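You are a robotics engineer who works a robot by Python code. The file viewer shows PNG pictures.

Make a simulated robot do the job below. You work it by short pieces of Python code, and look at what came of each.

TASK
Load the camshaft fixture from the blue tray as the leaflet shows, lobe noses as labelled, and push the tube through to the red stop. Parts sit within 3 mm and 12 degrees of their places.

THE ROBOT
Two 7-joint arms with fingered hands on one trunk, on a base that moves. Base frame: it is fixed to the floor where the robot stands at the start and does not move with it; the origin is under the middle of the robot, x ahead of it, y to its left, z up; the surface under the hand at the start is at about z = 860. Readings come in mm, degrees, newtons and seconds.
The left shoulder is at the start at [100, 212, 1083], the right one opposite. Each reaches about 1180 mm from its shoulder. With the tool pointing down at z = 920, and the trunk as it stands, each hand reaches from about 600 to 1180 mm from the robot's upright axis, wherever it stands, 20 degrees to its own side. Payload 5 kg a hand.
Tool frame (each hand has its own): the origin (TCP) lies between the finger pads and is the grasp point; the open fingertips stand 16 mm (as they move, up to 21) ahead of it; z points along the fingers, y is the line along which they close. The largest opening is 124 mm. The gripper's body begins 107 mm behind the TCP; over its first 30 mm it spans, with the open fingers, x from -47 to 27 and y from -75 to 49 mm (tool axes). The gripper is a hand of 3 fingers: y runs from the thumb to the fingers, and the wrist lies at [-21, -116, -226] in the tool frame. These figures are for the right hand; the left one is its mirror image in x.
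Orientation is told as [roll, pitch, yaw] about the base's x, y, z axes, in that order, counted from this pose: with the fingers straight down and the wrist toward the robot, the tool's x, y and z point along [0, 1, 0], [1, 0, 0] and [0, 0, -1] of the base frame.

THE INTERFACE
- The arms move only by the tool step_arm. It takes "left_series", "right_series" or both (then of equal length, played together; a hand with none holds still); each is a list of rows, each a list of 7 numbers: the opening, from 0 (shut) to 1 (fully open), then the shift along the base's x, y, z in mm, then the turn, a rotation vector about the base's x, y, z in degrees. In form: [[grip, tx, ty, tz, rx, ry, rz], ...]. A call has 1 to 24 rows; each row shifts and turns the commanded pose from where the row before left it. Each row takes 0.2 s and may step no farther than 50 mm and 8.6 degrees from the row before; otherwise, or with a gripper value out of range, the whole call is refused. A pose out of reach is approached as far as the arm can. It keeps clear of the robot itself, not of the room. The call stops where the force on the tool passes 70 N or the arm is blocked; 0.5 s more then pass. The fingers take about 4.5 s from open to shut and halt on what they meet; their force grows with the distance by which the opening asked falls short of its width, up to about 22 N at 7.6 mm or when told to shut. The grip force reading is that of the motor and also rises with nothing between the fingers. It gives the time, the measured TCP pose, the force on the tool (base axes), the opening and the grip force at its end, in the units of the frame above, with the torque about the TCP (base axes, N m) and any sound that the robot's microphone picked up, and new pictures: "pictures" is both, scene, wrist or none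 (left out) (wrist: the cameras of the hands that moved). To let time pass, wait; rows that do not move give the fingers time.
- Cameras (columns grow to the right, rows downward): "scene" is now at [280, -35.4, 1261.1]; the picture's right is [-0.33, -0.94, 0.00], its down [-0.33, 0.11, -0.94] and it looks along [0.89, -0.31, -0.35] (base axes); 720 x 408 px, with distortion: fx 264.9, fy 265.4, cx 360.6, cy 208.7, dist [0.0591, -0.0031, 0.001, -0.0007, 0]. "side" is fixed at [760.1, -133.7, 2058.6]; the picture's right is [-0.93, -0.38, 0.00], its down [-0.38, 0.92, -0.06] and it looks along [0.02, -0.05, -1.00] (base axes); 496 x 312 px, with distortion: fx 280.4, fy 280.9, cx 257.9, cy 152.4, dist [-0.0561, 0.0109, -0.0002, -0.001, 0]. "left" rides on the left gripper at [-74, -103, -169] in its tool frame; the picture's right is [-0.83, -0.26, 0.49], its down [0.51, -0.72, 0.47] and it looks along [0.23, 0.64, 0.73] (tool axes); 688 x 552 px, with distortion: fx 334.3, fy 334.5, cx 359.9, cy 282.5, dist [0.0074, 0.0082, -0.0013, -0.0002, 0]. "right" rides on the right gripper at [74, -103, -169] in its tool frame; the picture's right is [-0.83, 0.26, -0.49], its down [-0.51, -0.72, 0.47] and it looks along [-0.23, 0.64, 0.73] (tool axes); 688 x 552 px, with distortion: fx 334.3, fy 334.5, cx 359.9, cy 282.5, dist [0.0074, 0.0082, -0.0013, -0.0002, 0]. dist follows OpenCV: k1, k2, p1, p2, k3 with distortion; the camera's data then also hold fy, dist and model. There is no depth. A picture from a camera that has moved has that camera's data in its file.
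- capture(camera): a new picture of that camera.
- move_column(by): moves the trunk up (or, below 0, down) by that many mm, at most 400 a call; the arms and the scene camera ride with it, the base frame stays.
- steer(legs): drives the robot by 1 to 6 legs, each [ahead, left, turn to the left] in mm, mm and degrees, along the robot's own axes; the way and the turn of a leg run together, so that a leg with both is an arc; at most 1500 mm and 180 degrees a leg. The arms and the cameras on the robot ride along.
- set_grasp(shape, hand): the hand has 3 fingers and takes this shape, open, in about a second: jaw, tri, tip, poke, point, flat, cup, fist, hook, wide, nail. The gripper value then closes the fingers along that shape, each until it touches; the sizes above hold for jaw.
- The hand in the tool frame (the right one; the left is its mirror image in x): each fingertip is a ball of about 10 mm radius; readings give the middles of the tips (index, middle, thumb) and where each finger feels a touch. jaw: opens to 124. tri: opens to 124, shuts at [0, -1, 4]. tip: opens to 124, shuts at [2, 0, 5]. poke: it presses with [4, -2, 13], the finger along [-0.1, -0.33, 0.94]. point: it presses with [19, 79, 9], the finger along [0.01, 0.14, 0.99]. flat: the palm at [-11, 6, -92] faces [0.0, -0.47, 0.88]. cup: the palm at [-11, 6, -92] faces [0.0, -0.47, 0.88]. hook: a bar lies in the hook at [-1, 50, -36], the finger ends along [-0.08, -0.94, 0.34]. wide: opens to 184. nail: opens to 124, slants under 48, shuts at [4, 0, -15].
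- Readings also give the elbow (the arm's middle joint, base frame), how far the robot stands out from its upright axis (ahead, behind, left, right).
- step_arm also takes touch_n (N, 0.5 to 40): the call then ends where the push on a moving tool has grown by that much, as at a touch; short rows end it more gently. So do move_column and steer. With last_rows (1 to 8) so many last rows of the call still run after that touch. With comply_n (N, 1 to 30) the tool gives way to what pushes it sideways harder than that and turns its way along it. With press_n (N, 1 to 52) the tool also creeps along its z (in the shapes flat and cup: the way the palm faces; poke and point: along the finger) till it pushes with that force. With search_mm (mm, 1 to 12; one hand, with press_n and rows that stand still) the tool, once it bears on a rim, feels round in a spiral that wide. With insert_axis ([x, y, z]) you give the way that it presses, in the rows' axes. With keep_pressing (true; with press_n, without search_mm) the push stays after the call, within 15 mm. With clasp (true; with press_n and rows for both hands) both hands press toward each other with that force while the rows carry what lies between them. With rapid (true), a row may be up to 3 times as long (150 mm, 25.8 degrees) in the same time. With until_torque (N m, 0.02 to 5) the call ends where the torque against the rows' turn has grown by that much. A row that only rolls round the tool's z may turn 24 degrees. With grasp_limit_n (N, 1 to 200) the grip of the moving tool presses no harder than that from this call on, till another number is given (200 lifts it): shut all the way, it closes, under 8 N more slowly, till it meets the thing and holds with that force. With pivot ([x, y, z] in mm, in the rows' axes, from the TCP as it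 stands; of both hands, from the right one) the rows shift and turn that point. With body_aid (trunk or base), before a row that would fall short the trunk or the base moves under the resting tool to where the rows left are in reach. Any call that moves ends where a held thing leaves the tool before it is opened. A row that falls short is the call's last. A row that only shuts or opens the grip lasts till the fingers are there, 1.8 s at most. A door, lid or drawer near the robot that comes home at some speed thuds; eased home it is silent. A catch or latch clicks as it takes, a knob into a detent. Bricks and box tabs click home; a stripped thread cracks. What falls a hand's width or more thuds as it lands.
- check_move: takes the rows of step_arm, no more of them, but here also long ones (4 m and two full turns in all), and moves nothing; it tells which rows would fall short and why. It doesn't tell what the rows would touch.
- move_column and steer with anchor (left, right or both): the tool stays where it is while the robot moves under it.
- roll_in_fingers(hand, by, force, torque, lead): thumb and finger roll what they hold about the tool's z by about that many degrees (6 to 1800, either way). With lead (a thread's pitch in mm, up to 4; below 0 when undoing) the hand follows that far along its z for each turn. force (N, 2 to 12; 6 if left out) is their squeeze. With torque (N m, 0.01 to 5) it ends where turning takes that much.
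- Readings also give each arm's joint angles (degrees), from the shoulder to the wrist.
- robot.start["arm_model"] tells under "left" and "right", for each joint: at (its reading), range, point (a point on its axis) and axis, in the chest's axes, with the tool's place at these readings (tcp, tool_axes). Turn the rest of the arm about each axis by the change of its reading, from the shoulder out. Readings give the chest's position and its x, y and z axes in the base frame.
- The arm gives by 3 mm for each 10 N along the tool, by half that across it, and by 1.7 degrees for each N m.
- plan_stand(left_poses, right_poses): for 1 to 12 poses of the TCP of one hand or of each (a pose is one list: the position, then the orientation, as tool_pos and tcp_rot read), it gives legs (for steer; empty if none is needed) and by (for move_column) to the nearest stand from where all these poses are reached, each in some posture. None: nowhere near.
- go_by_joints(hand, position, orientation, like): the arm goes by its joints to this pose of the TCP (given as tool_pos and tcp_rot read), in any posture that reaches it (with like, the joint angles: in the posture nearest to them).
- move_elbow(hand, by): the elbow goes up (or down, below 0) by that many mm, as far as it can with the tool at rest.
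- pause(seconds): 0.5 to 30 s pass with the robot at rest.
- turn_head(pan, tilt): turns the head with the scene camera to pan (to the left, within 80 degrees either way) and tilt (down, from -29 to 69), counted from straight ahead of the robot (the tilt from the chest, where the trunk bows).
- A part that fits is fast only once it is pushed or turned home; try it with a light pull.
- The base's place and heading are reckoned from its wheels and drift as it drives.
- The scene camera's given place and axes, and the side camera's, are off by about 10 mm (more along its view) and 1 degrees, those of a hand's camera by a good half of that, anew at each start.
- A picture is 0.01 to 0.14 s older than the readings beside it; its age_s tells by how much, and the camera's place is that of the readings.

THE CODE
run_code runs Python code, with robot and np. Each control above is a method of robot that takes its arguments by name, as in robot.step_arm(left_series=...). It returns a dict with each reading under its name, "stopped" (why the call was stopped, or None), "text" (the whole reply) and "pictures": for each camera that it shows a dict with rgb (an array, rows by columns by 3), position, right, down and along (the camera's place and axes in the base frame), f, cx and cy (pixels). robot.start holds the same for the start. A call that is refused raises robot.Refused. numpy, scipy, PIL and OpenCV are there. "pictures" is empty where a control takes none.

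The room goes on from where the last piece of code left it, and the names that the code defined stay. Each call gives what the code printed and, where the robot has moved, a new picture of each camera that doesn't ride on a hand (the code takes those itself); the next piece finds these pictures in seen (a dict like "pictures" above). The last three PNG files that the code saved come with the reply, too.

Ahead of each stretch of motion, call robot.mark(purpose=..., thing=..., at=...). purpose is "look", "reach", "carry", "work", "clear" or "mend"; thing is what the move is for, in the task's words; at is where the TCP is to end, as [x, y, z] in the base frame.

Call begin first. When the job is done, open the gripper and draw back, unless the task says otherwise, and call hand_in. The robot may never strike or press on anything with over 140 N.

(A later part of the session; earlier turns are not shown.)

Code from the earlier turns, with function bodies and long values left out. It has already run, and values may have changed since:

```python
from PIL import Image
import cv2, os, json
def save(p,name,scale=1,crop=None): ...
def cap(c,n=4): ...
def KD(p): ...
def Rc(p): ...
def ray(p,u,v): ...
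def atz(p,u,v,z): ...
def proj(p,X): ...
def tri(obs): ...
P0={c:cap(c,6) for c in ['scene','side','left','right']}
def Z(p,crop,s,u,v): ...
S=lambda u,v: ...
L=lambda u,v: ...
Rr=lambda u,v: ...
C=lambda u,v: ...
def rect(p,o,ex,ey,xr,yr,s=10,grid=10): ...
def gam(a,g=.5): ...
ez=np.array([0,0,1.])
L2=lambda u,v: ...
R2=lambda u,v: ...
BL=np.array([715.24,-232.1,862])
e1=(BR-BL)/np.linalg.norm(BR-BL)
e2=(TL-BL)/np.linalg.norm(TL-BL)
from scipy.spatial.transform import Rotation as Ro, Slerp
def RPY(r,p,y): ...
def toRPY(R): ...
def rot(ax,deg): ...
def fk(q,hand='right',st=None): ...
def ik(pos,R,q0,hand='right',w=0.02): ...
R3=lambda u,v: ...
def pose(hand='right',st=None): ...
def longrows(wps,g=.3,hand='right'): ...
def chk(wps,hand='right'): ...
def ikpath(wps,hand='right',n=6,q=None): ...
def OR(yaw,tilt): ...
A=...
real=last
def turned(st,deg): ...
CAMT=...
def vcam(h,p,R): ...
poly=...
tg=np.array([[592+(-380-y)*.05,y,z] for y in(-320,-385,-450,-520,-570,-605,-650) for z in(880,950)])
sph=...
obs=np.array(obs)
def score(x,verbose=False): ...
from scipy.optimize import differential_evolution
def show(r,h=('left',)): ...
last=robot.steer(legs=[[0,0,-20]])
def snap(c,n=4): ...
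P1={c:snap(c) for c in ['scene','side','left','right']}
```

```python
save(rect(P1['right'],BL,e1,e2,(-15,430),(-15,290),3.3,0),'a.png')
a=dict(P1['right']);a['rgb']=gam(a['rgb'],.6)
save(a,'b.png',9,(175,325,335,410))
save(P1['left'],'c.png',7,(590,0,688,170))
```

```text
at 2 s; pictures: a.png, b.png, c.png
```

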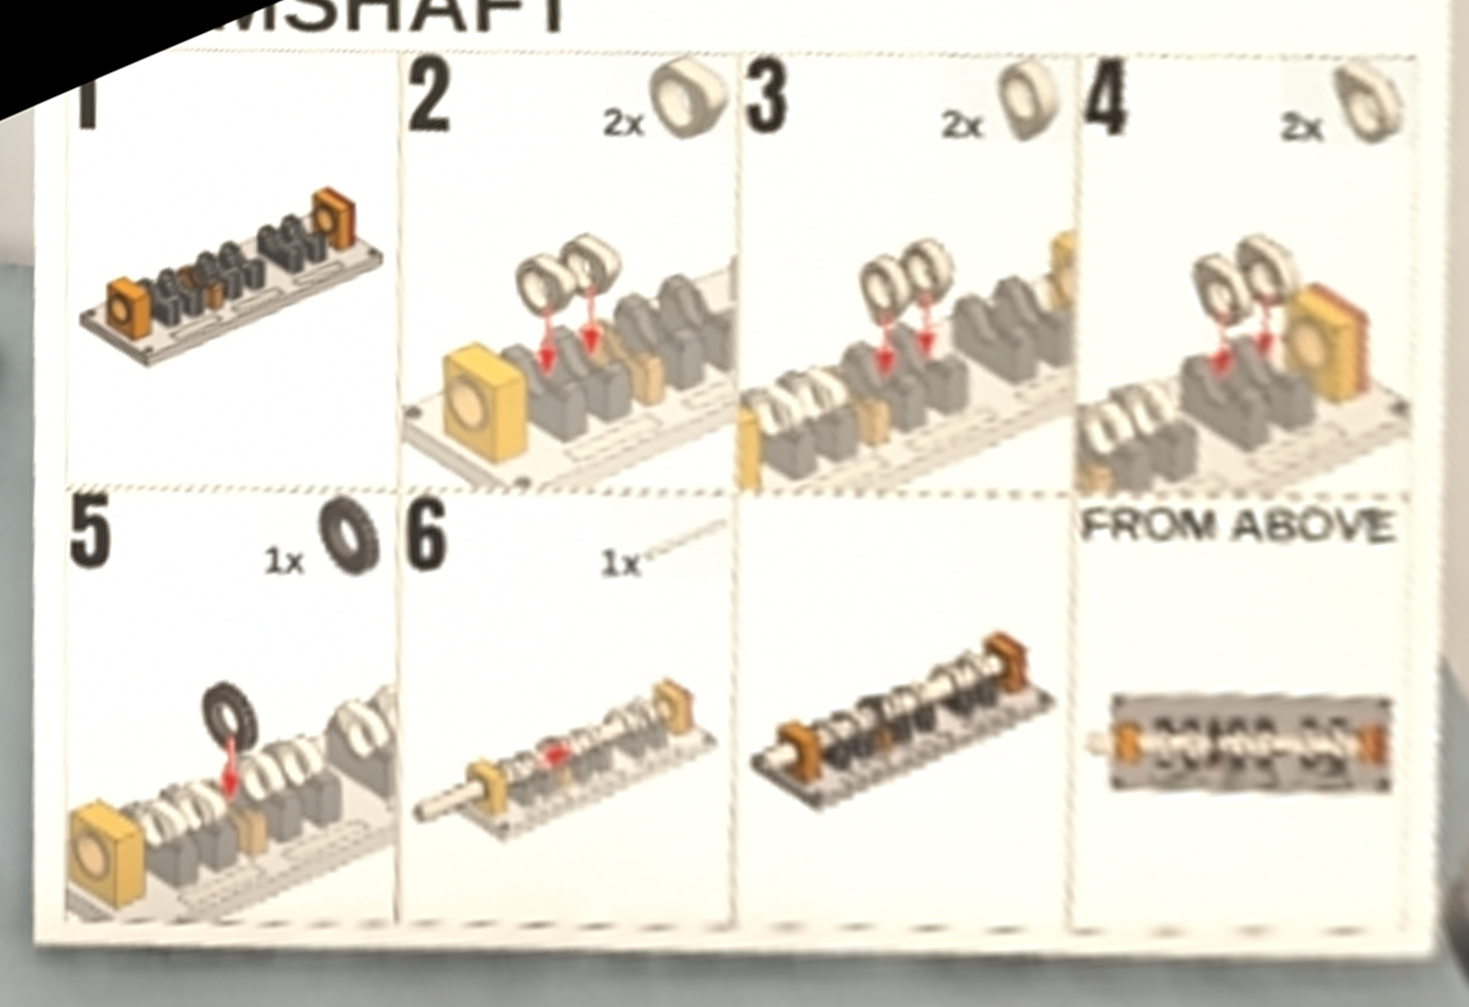

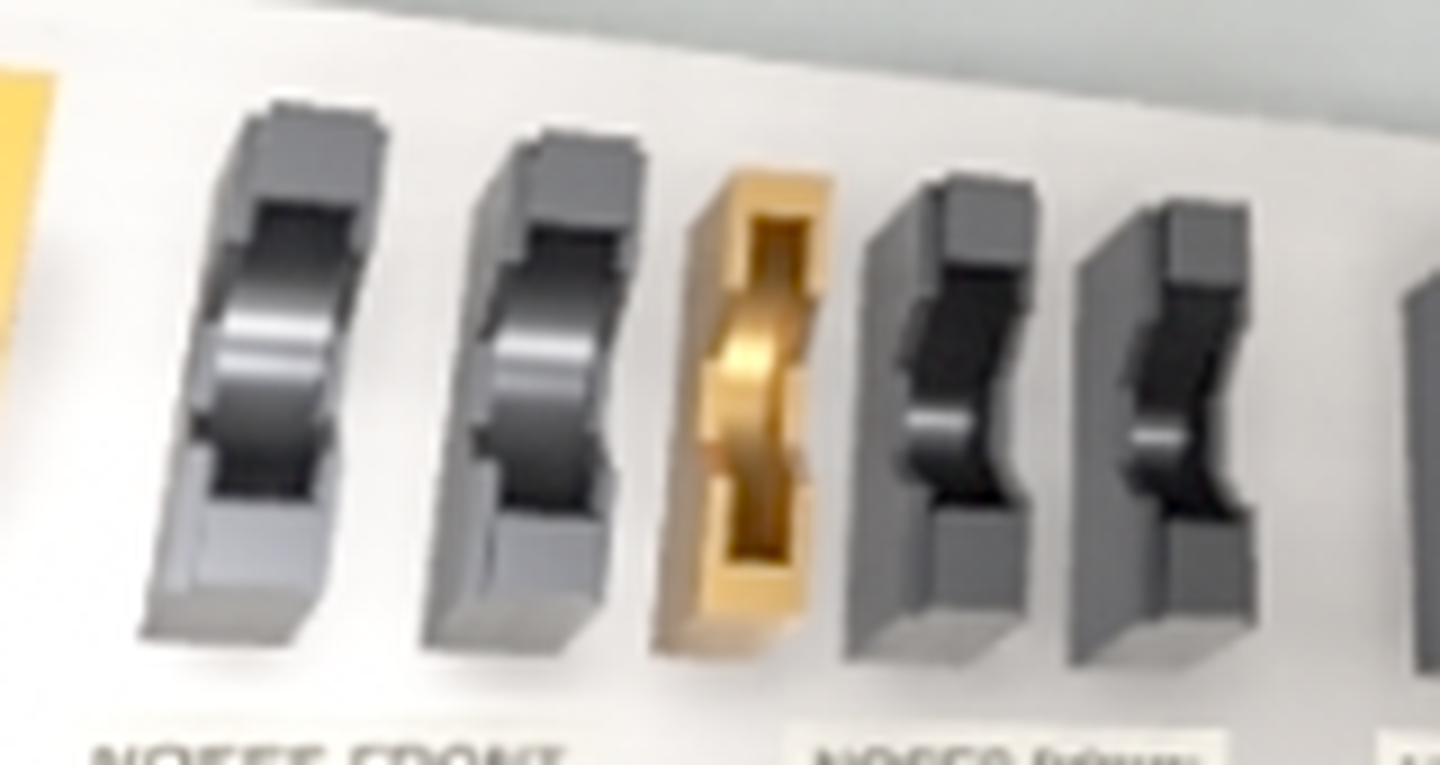

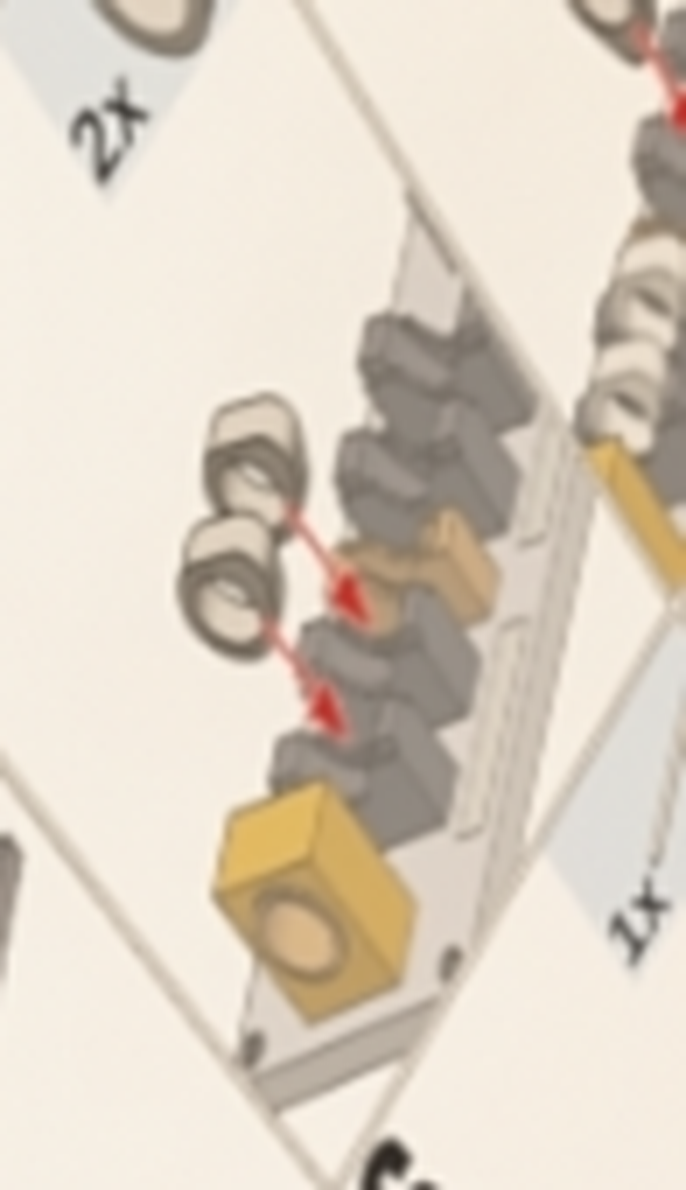

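```python
tg=np.array([[592+(-380-y)*.05+dx,y,z] for y in(-350,-385,-420,-480,-530) for dx,z in((-35,870),(0,910),(20,960))])
obs=[[600,y,880,40] for y in(-400,-450,-500,-560,-600,-645)]
for dz in(0,70):
    Rl=OR(-90,20)
    for s in [[0,20,4,25],[10,35,-50,35],[10,0,-110,50],[20,-60,-160,50],[21,-116,-226,65],[-74,-103,-169,25]]:
        obs.append([*(np.array([598,-512,915+dz])+Rl@np.array(s[:3])),s[3]])
obs=np.array(obs)
def score(x,verbose=False):
    p=x[:3];R=RPY(*x[3:]); c=vcam('right',p,R); uv=proj(c,tg)
    pen=0
    for u,v in uv:
        pen+=max(0,20-u)+max(0,u-668)+max(0,20-v)+max(0,v-532)+max(0,8+cv2.pointPolygonTest(poly,(float(u),float(v)),True))
    W=p+sph[:,:3]@R.T
    cl=(np.linalg.norm(W[:,None]-obs[None,:,:3],axis=2)-sph[:,3,None]-obs[None,:,3]).min()
    pen+=3*max(0,60-cl)+3*max(0,910-(W[:,2]-sph[:,3]).min())
    d=np.linalg.norm(tg-c['position'],axis=1)
    if verbose: print(x.round(),'cam',c['position'].round(),'cl',cl.round(),'pen',round(pen),'d',d[[4,13]].round(),uv[[4,13]].round().tolist())
    return pen+np.linalg.norm(c['position']-[440,-465,1070])+.3*np.abs(x[3:]-[0,0,-20]).sum()
for seed in range(3):
    s=differential_evolution(score,[(350,620),(-750,-450),(920,1150),(-60,60),(-50,50),(-80,20)],seed=seed,maxiter=70,popsize=12,polish=False)
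    score(s.x,True); ikpath([(s.x[:3],RPY(*s.x[3:]))],'right')
```

```text
[ 432. -545.  955.    0.    3.  -27.] cam [ 380. -436. 1129.] cl 60.0 pen 0 d [310. 324.] [[106.0, 139.0], [305.0, 185.0]]
[ 432. -545.  955.] [  0.   3. -27.] q [  93.   81.  -38.  133. -110.   87. -125.] err 0.0 elbow [ -50. -706. 1053.]
[ 426. -534.  950.    2.    9.  -30.] cam [ 393. -438. 1136.] cl 60.0 pen 0 d [306. 320.] [[118.0, 136.0], [316.0, 168.0]]
[ 426. -534.  950.] [  2.   9. -30.] q [  93.   78.  -38.  132. -105.   92. -122.] err 0.0 elbow [ -32. -707. 1043.]
[ 426. -536.  947.    2.    6.  -29.] cam [ 384. -436. 1129.] cl 60.0 pen 0 d [307. 321.] [[115.0, 135.0], [314.0, 171.0]]
[ 426. -536.  947.] [  2.   6. -29.] q [  92.   80.  -38.  133. -107.   89. -122.] err 0.0 elbow [ -47. -706. 1050.]
at 2 s; pictures: none, as the robot has not moved
```

```python
GR={'left':1.0,'right':1.0}
def dense(p,R,wps,blend=40):
    # corner-rounded path through waypoints
    Ps=[np.array(p,float)]+[np.array(w[0],float) for w in wps]; Rs=[R]+[w[1] for w in wps]
    n=len(wps); sl=Slerp(np.arange(n+1),Ro.from_matrix(Rs))
    lin=lambda t:np.array([np.interp(t,np.arange(n+1),[q[k] for q in Ps]) for k in range(3)])
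    Ls=[max(np.linalg.norm(Ps[i+1]-Ps[i]),1e-6) for i in range(n)]
    ts=np.linspace(0,n,n*200+1); out=np.array([lin(t) for t in ts])
    for i in range(1,n):
        b=blend[i-1] if hasattr(blend,'__len__') else blend
        if b<=0: continue
        a0=i-min(.5,b/Ls[i-1]); a1=i+min(.5,b/Ls[i])
        for j,t in enumerate(ts):
            if a0<t<a1:
                s=.5*(t-a0)/(i-a0) if t<i else .5+.5*(t-i)/(a1-i)
                out[j]=(1-s)**2*lin(a0)+2*s*(1-s)*Ps[i]+s*s*lin(a1)
    return out,sl(ts)
def mkrows(hand,wps,g=None,v=40,w=8.2,n=None,blend=40,start=None,gspan=(0,1)):
    p,R=start or pose(hand)
    Pp,Rr_=dense(p,R,wps,blend)
    dp=np.linalg.norm(np.diff(Pp,axis=0),axis=1); dr=np.degrees((Rr_[1:]*Rr_[:-1].inv()).magnitude())
    c=np.r_[0,np.cumsum(np.maximum(dp/v,dr/w)+1e-9)]
    def prof(n):
        k=np.arange(n); return np.minimum(1,np.minimum((k+.7)/2.5,(n-k-.3)/2.5))
    if n is None:
        n=1
        while prof(n).sum()<c[-1]: n+=1
    s=np.r_[0,np.cumsum(prof(n))]; s=s/s[-1]*c[-1]
    idx=np.clip(np.interp(s,c,np.arange(len(c))),0,len(c)-1)
    Pq=np.array([np.interp(idx,np.arange(len(c)),Pp[:,k]) for k in range(3)]).T; Rq=Slerp(np.arange(len(c)),Rr_)(idx)
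    g0=GR[hand]; g=g0 if g is None else g
    gs=g0+(g-g0)*np.clip(((np.arange(n)+1)/n-gspan[0])/(gspan[1]-gspan[0]),0,1)
    return [[float(gs[i]),*map(float,Pq[i+1]-Pq[i]),*map(float,np.degrees((Rq[i+1]*Rq[i].inv()).as_rotvec()))] for i in range(n)]
def play(left=None,right=None,**kw):
    global last
    n=len(left or right); k=int(np.ceil(n/24)); cuts=np.linspace(0,n,k+1).round().astype(int)
    for a,b in zip(cuts[:-1],cuts[1:]):
        args={}
        if left: args['left_series']=left[a:b]; GR['left']=left[b-1][0]
        if right: args['right_series']=right[a:b]; GR['right']=right[b-1][0]
        last=robot.step_arm(**args,**kw)
        if last['stopped']: break
    show(last,[h for h,s in(('left',left),('right',right)) if s]); return last
def go(wps,hand='left',g=None,v=40,w=8.2,n=None,blend=40,gspan=(0,1),**kw):
    return play(**{hand:mkrows(hand,wps,g,v,w,n,blend,gspan=gspan)},**kw)
lr=mkrows('left',[((918,145,965),OR(90,0))],g=.27,gspan=(0,.7))
rr=mkrows('right',[((432,-545,955),RPY(0,3,-27))],n=len(lr))
r=robot.check_move(left_series=lr,right_series=rr); print(len(lr),r['text'])
if 'fall short: row' not in r['text']:
    robot.mark(purpose='reach',thing='first lobe in the blue tray',at=[918,145,965])
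    last=robot.set_grasp(shape='tip',hand='left'); show(last)
    play(lr,rr)
    P2={c:snap(c) for c in ['scene','side','left','right']}
    save(P2['left'],'l.png',1.8);save(P2['right'],'r.png',1.8)
```

```text
16 every row is in reach
left fingertips at the last pose, as now bent (base frame): [[924.0, 214.0, 962.0], [899.0, 213.0, 961.0], [922.0, 71.0, 964.0]]
right fingertips at the last pose, as now bent (base frame): [[498.0, -569.0, 948.0], [488.0, -592.0, 947.0], [367.0, -513.0, 958.0]]
t 2.5 stopped None base [0.5, -0.2, -20.4]
left [803.0, -47.4, 1120.1] [-0.1, 0.0, -20.4] F [0.4, 0.2, -0.8] T [-0.01, -0.02, 0.03] open 116.2 gf 0.0 tips [[0.2, 71.4, 2.5], [13.3, -3.7, -55.3], [-0.4, -72.1, 2.1]] q [110.8, 37.5, -31.6, 105.6, 53.8, -115.2, 38.5] elbow [626.5, 289.2, 1009.7]
t 6.8 stopped None base [0.5, -0.2, -20.4]
left [917.1, 143.8, 965.8] [0.2, 0.3, 92.8] F [0.8, -0.7, -0.4] T [-0.01, -0.03, -0.02] open 30.2 gf 0.1 tips [[-2.2, 25.8, 5.5], [13.2, -4.1, -57.3], [-0.3, -27.6, 4.0]] q [149.4, 45.4, -114.1, 79.0, 83.7, -115.1, 138.2] elbow [590.7, 343.0, 1212.0]
right [432.2, -545.2, 955.7] [0.0, 3.1, -26.7] F [-0.9, 0.7, -1.0] T [0.03, 0.0, -0.01] open 123.7 gf 0.0 tips [[9.2, 71.3, 4.2], [-16.1, 71.1, 5.6], [0.1, -72.2, 1.8]] q [106.9, 82.2, -53.5, 133.2, -108.3, 85.1, -124.6] elbow [-56.0, -707.4, 1073.4]
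{"left joints allow a turn about the tool's z of": [280.0, -50.0], "right joints allow a turn about the tool's z of": [310.0, -30.0]}
at 7 s; pictures: scene, side, l.png, r.png
```

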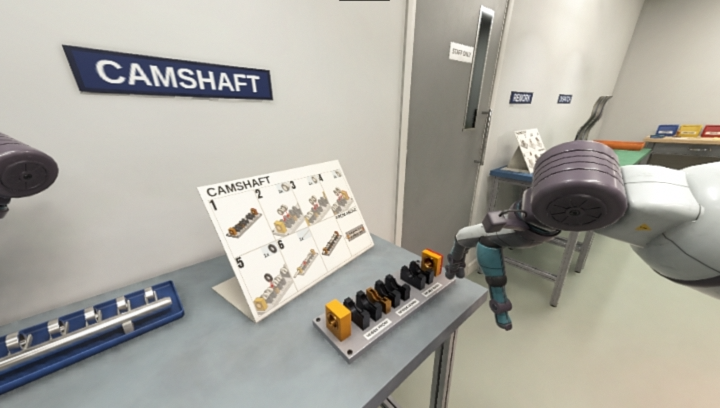

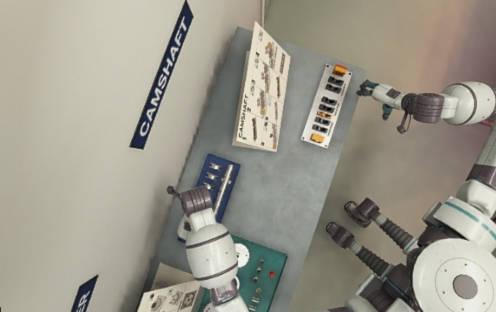

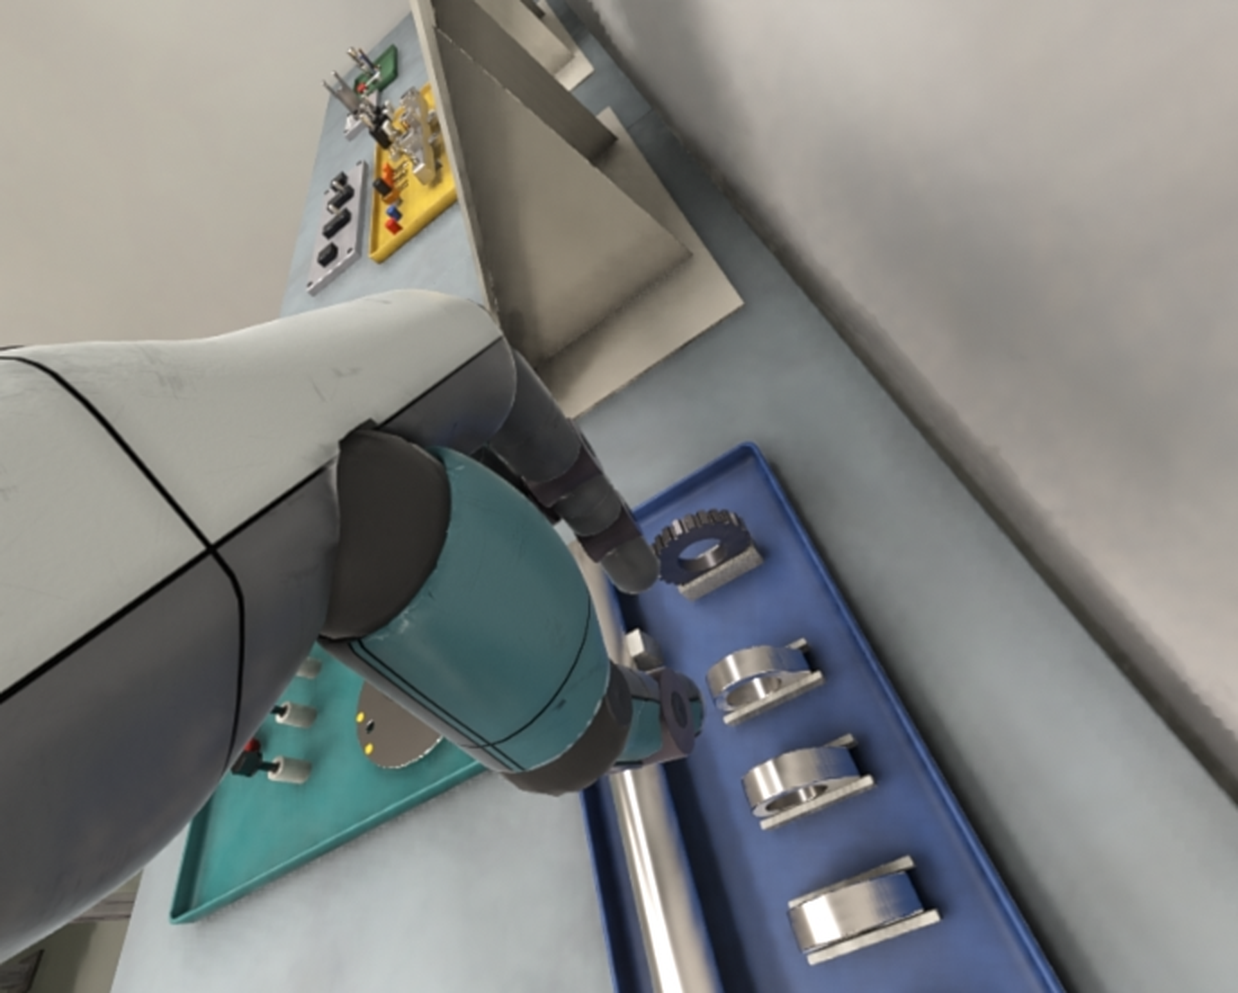

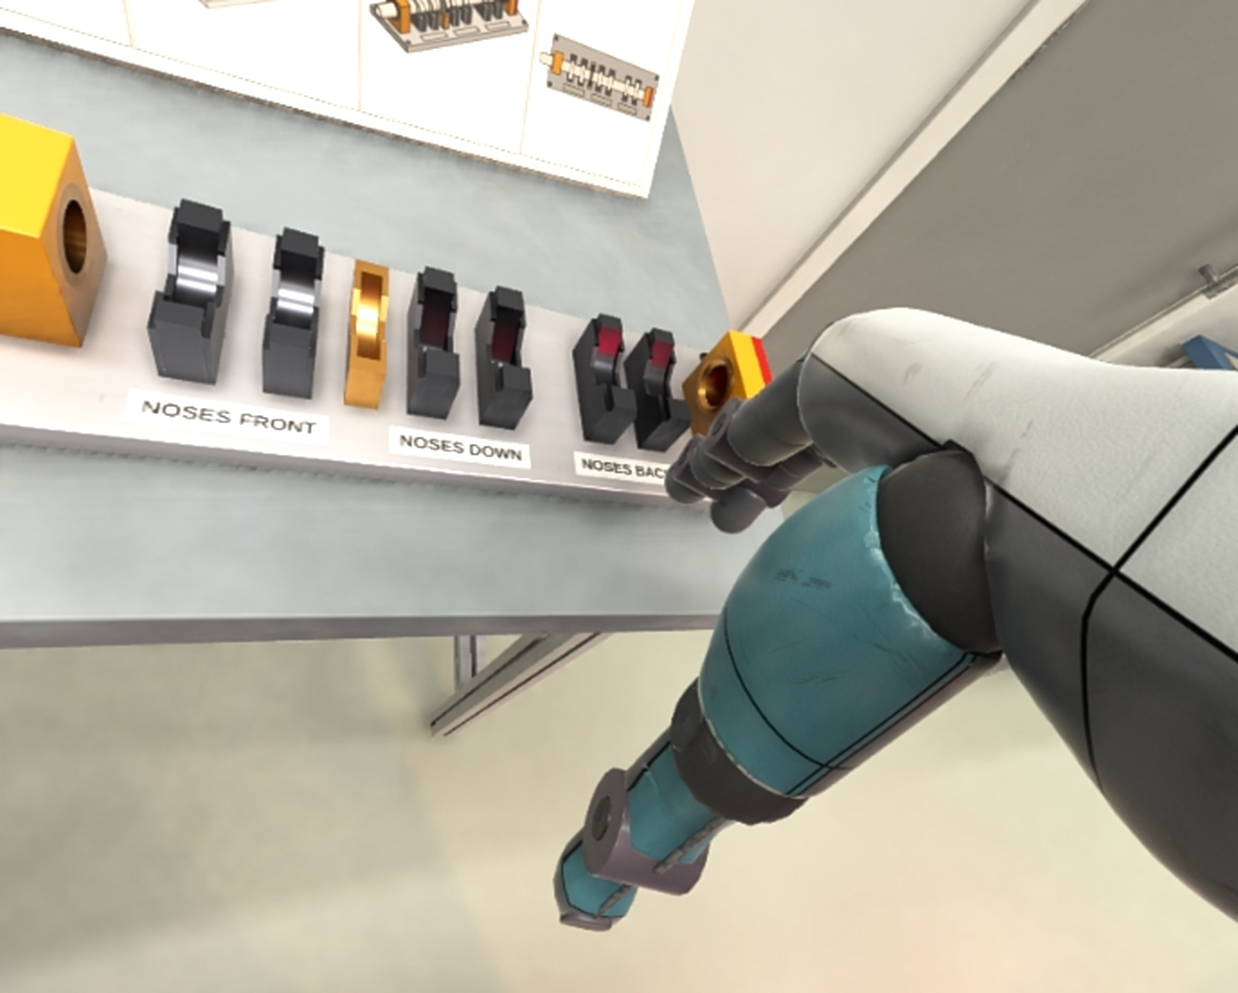

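```python
def zoom(p,crop,s,name=None,g=1,pts=None,lines=None,tick=10):
    a=p['rgb'][crop[1]:crop[3],crop[0]:crop[2]]
    if g!=1:a=gam(a,g)
    im=np.ascontiguousarray(np.array(Image.fromarray(np.ascontiguousarray(a)).resize((a.shape[1]*s,a.shape[0]*s),Image.LANCZOS)))
    T=lambda uv:((np.array(uv)-crop[:2]+.5)*s-.5)
    if pts is not None:
        for uv in proj(p,pts): cv2.drawMarker(im,tuple(int(round(x)) for x in T(uv)),(0,255,0),cv2.MARKER_CROSS,9,1)
    if lines is not None:
        for l in lines:
            col=(0,255,0)
            if isinstance(l,tuple): l,col=l
            cv2.polylines(im,[np.round(np.clip(T(proj(p,l)),-5000,5000)*16).astype(np.int32)],False,col,1,cv2.LINE_AA,4)
    if name: save(im,name)
    return im
zoom(P2['left'],(320,270,500,465),7,'a.png')
zoom(P2['left'],(400,400,540,545),8,'b.png')
zoom(P1['left'],(340,280,495,410),8,'c.png')
for P_ in (P0,P1,P2):
  for h in('left','right'):
    c=P_[h]; p,R=pose(h,c.get('st',robot.start)); print(h,R.T@(c['position']-p),np.degrees(Ro.from_matrix(Rc(c)@R@CAMT[h][1].T).as_rotvec()))
r=robot.capture(camera='left'); print(r.keys(), r['text'])
```

```text
left [ -74.22 -104.93 -169.2 ] [-0. -0.  0.]
right [  73.58 -103.77 -169.6 ] [-0. -0.  0.]
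left [ -75.27 -101.81 -168.07] [ 0.1  -0.03  0.08]
right [  74.04 -104.14 -169.1 ] [-0.04  0.1   0.17]
left [ -75.14 -104.51 -168.82] [ 0.04 -0.02  0.02]
right [  73.97 -102.79 -168.89] [-0.19 -0.07 -0.03]
dict_keys(['stopped', 'text', 'taken', 'pictures']) taken
at 7 s; pictures: a.png, b.png, c.png
```

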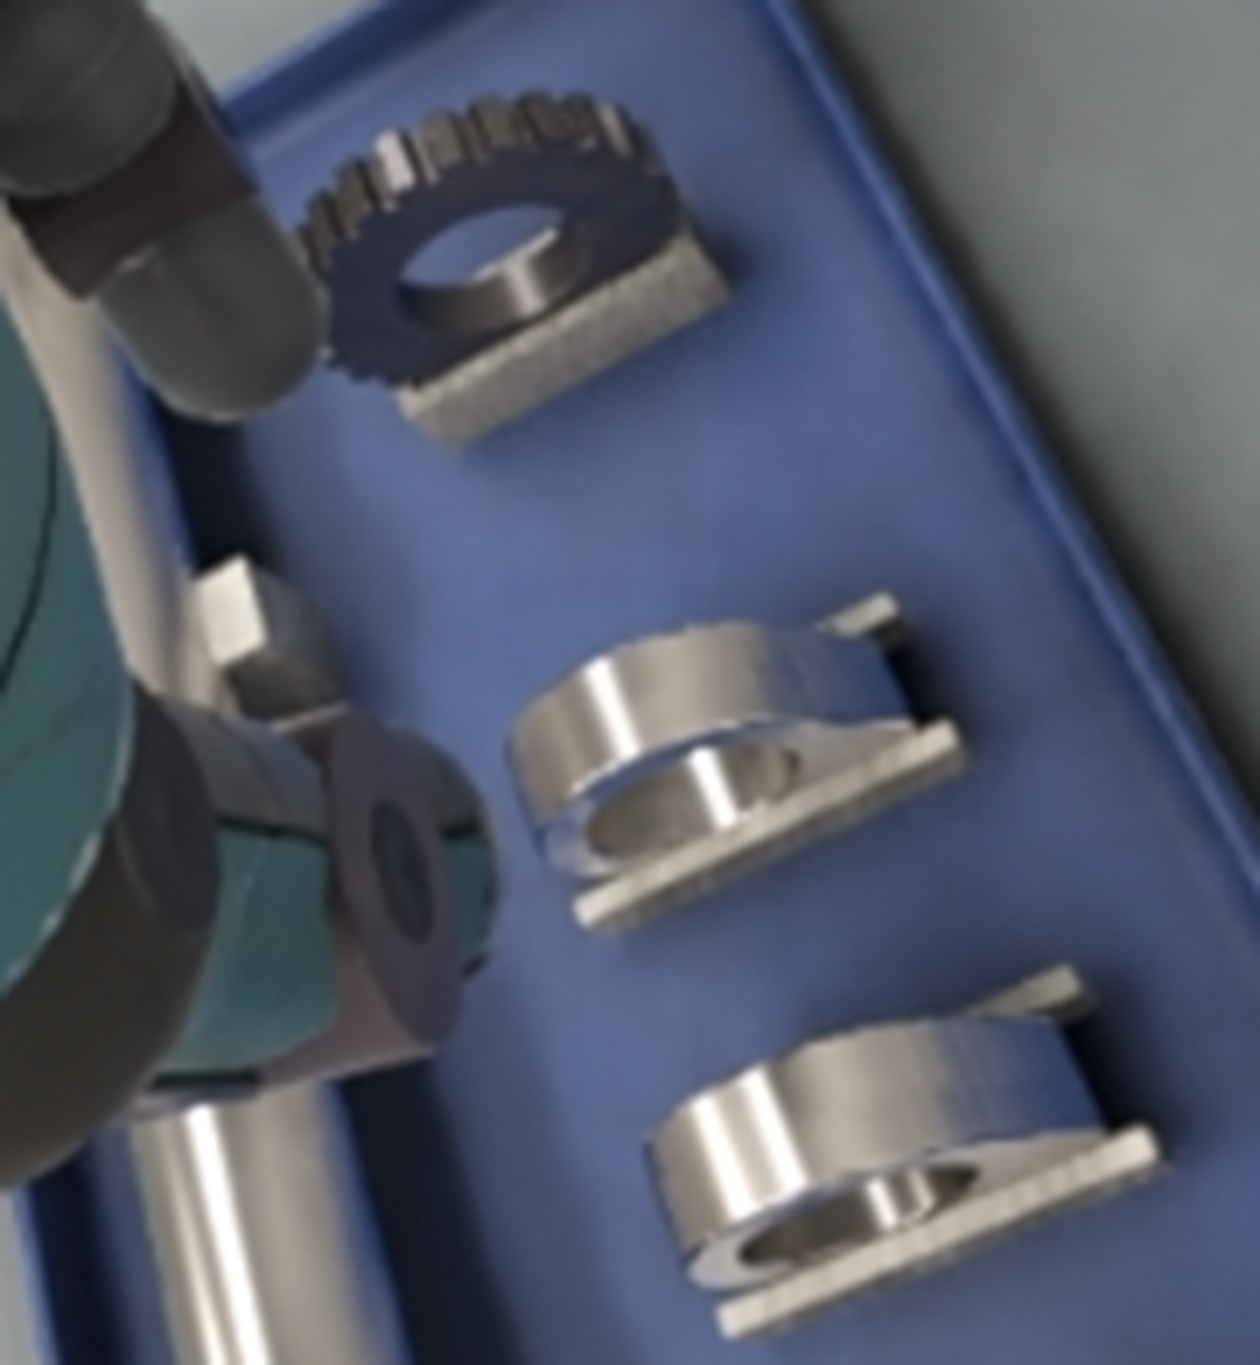

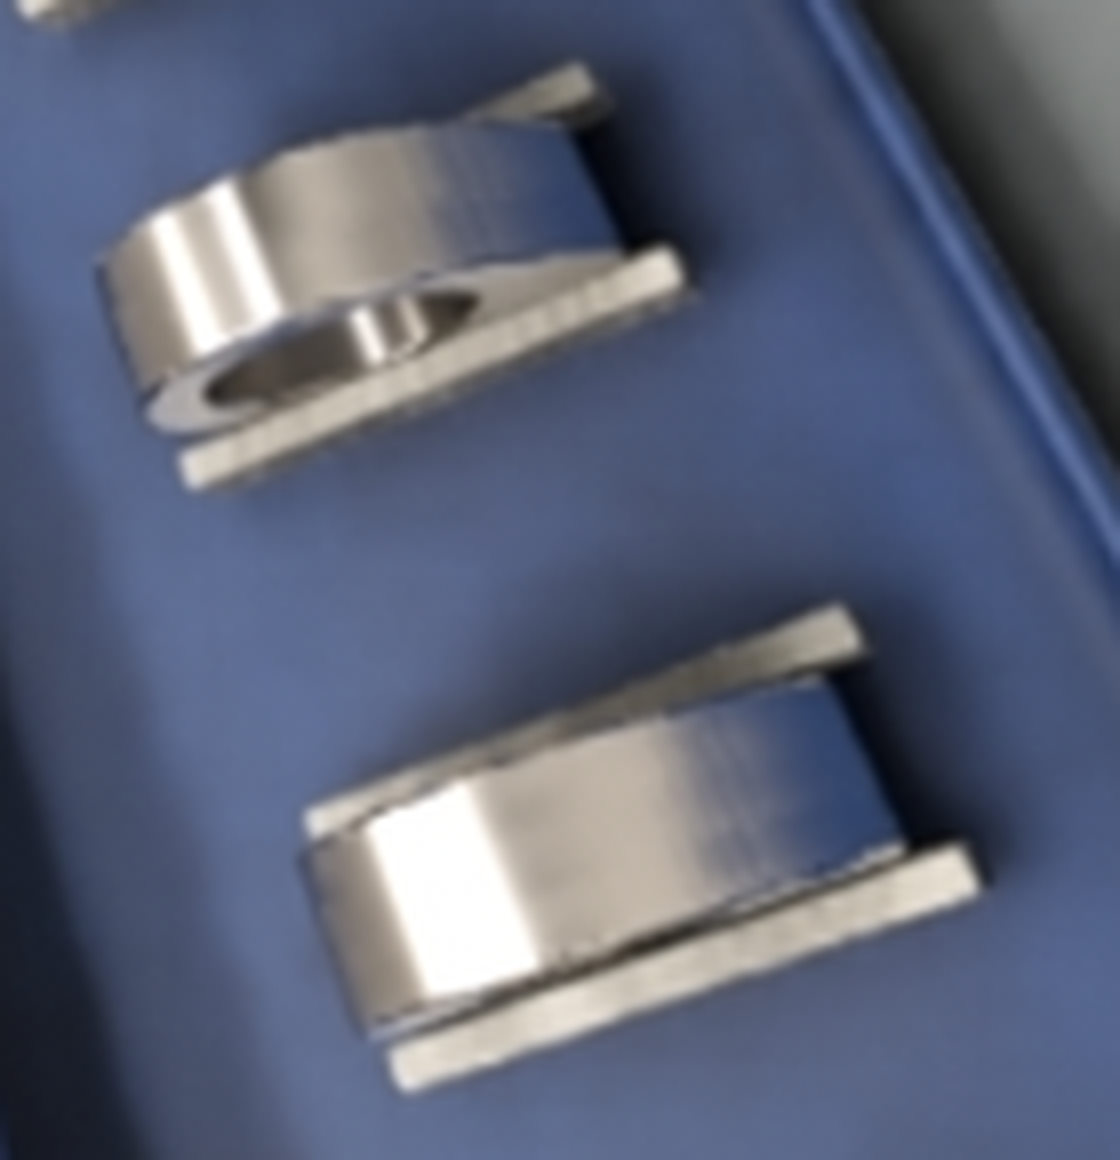

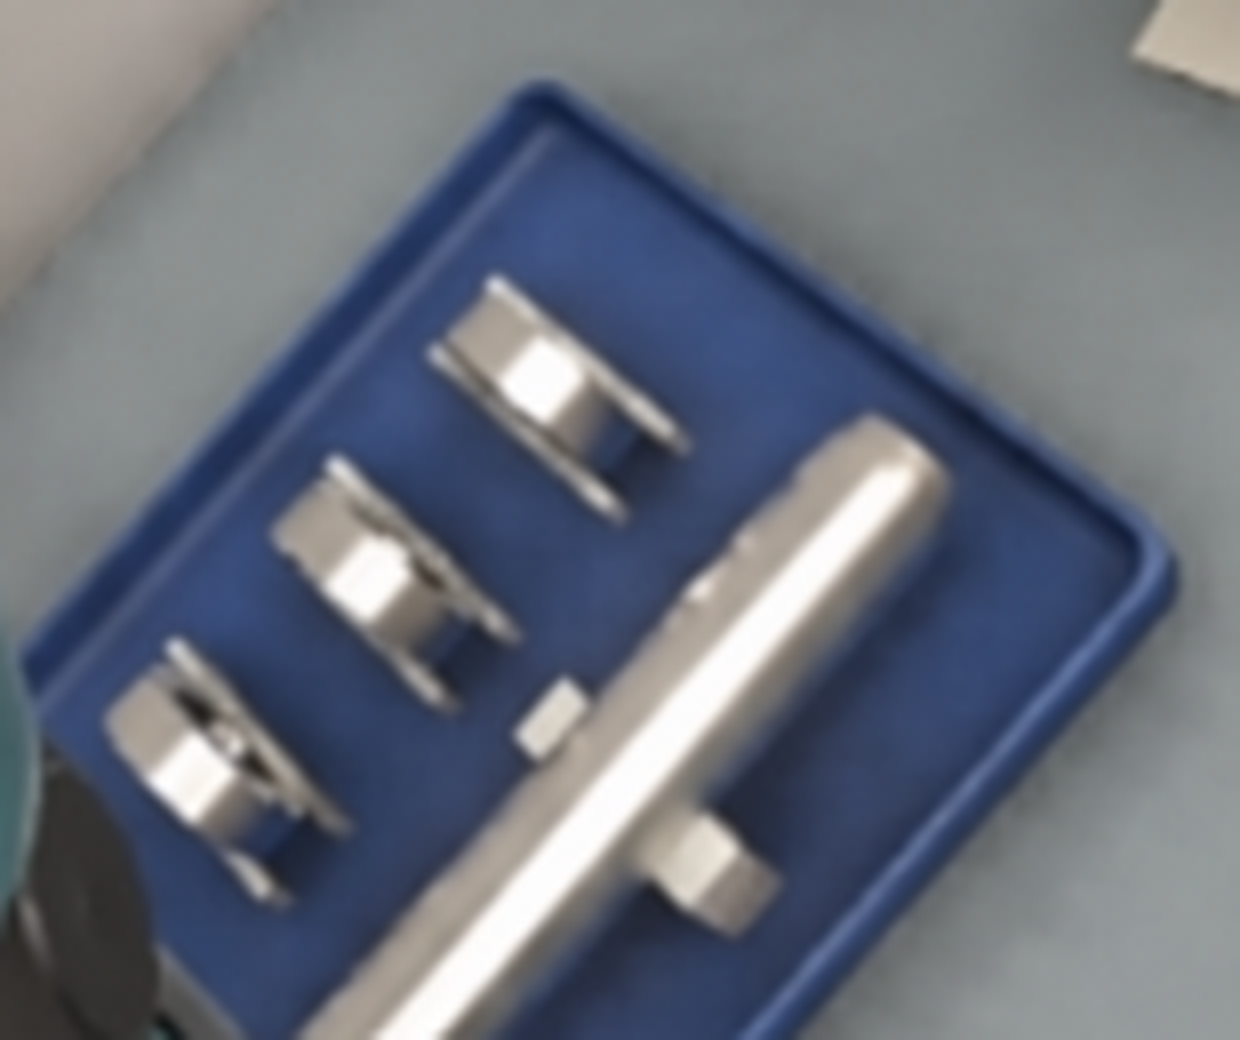

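```python
zoom(P2['right'],(0,60,190,230),8,'a.png',g=.6)
zoom(P2['right'],(185,135,435,260),6,'b.png',g=.6)
zoom(P1['right'],(115,310,400,430),5,'c.png',g=.7)
```

```text
at 7 s; pictures: a.png, b.png, c.png
```

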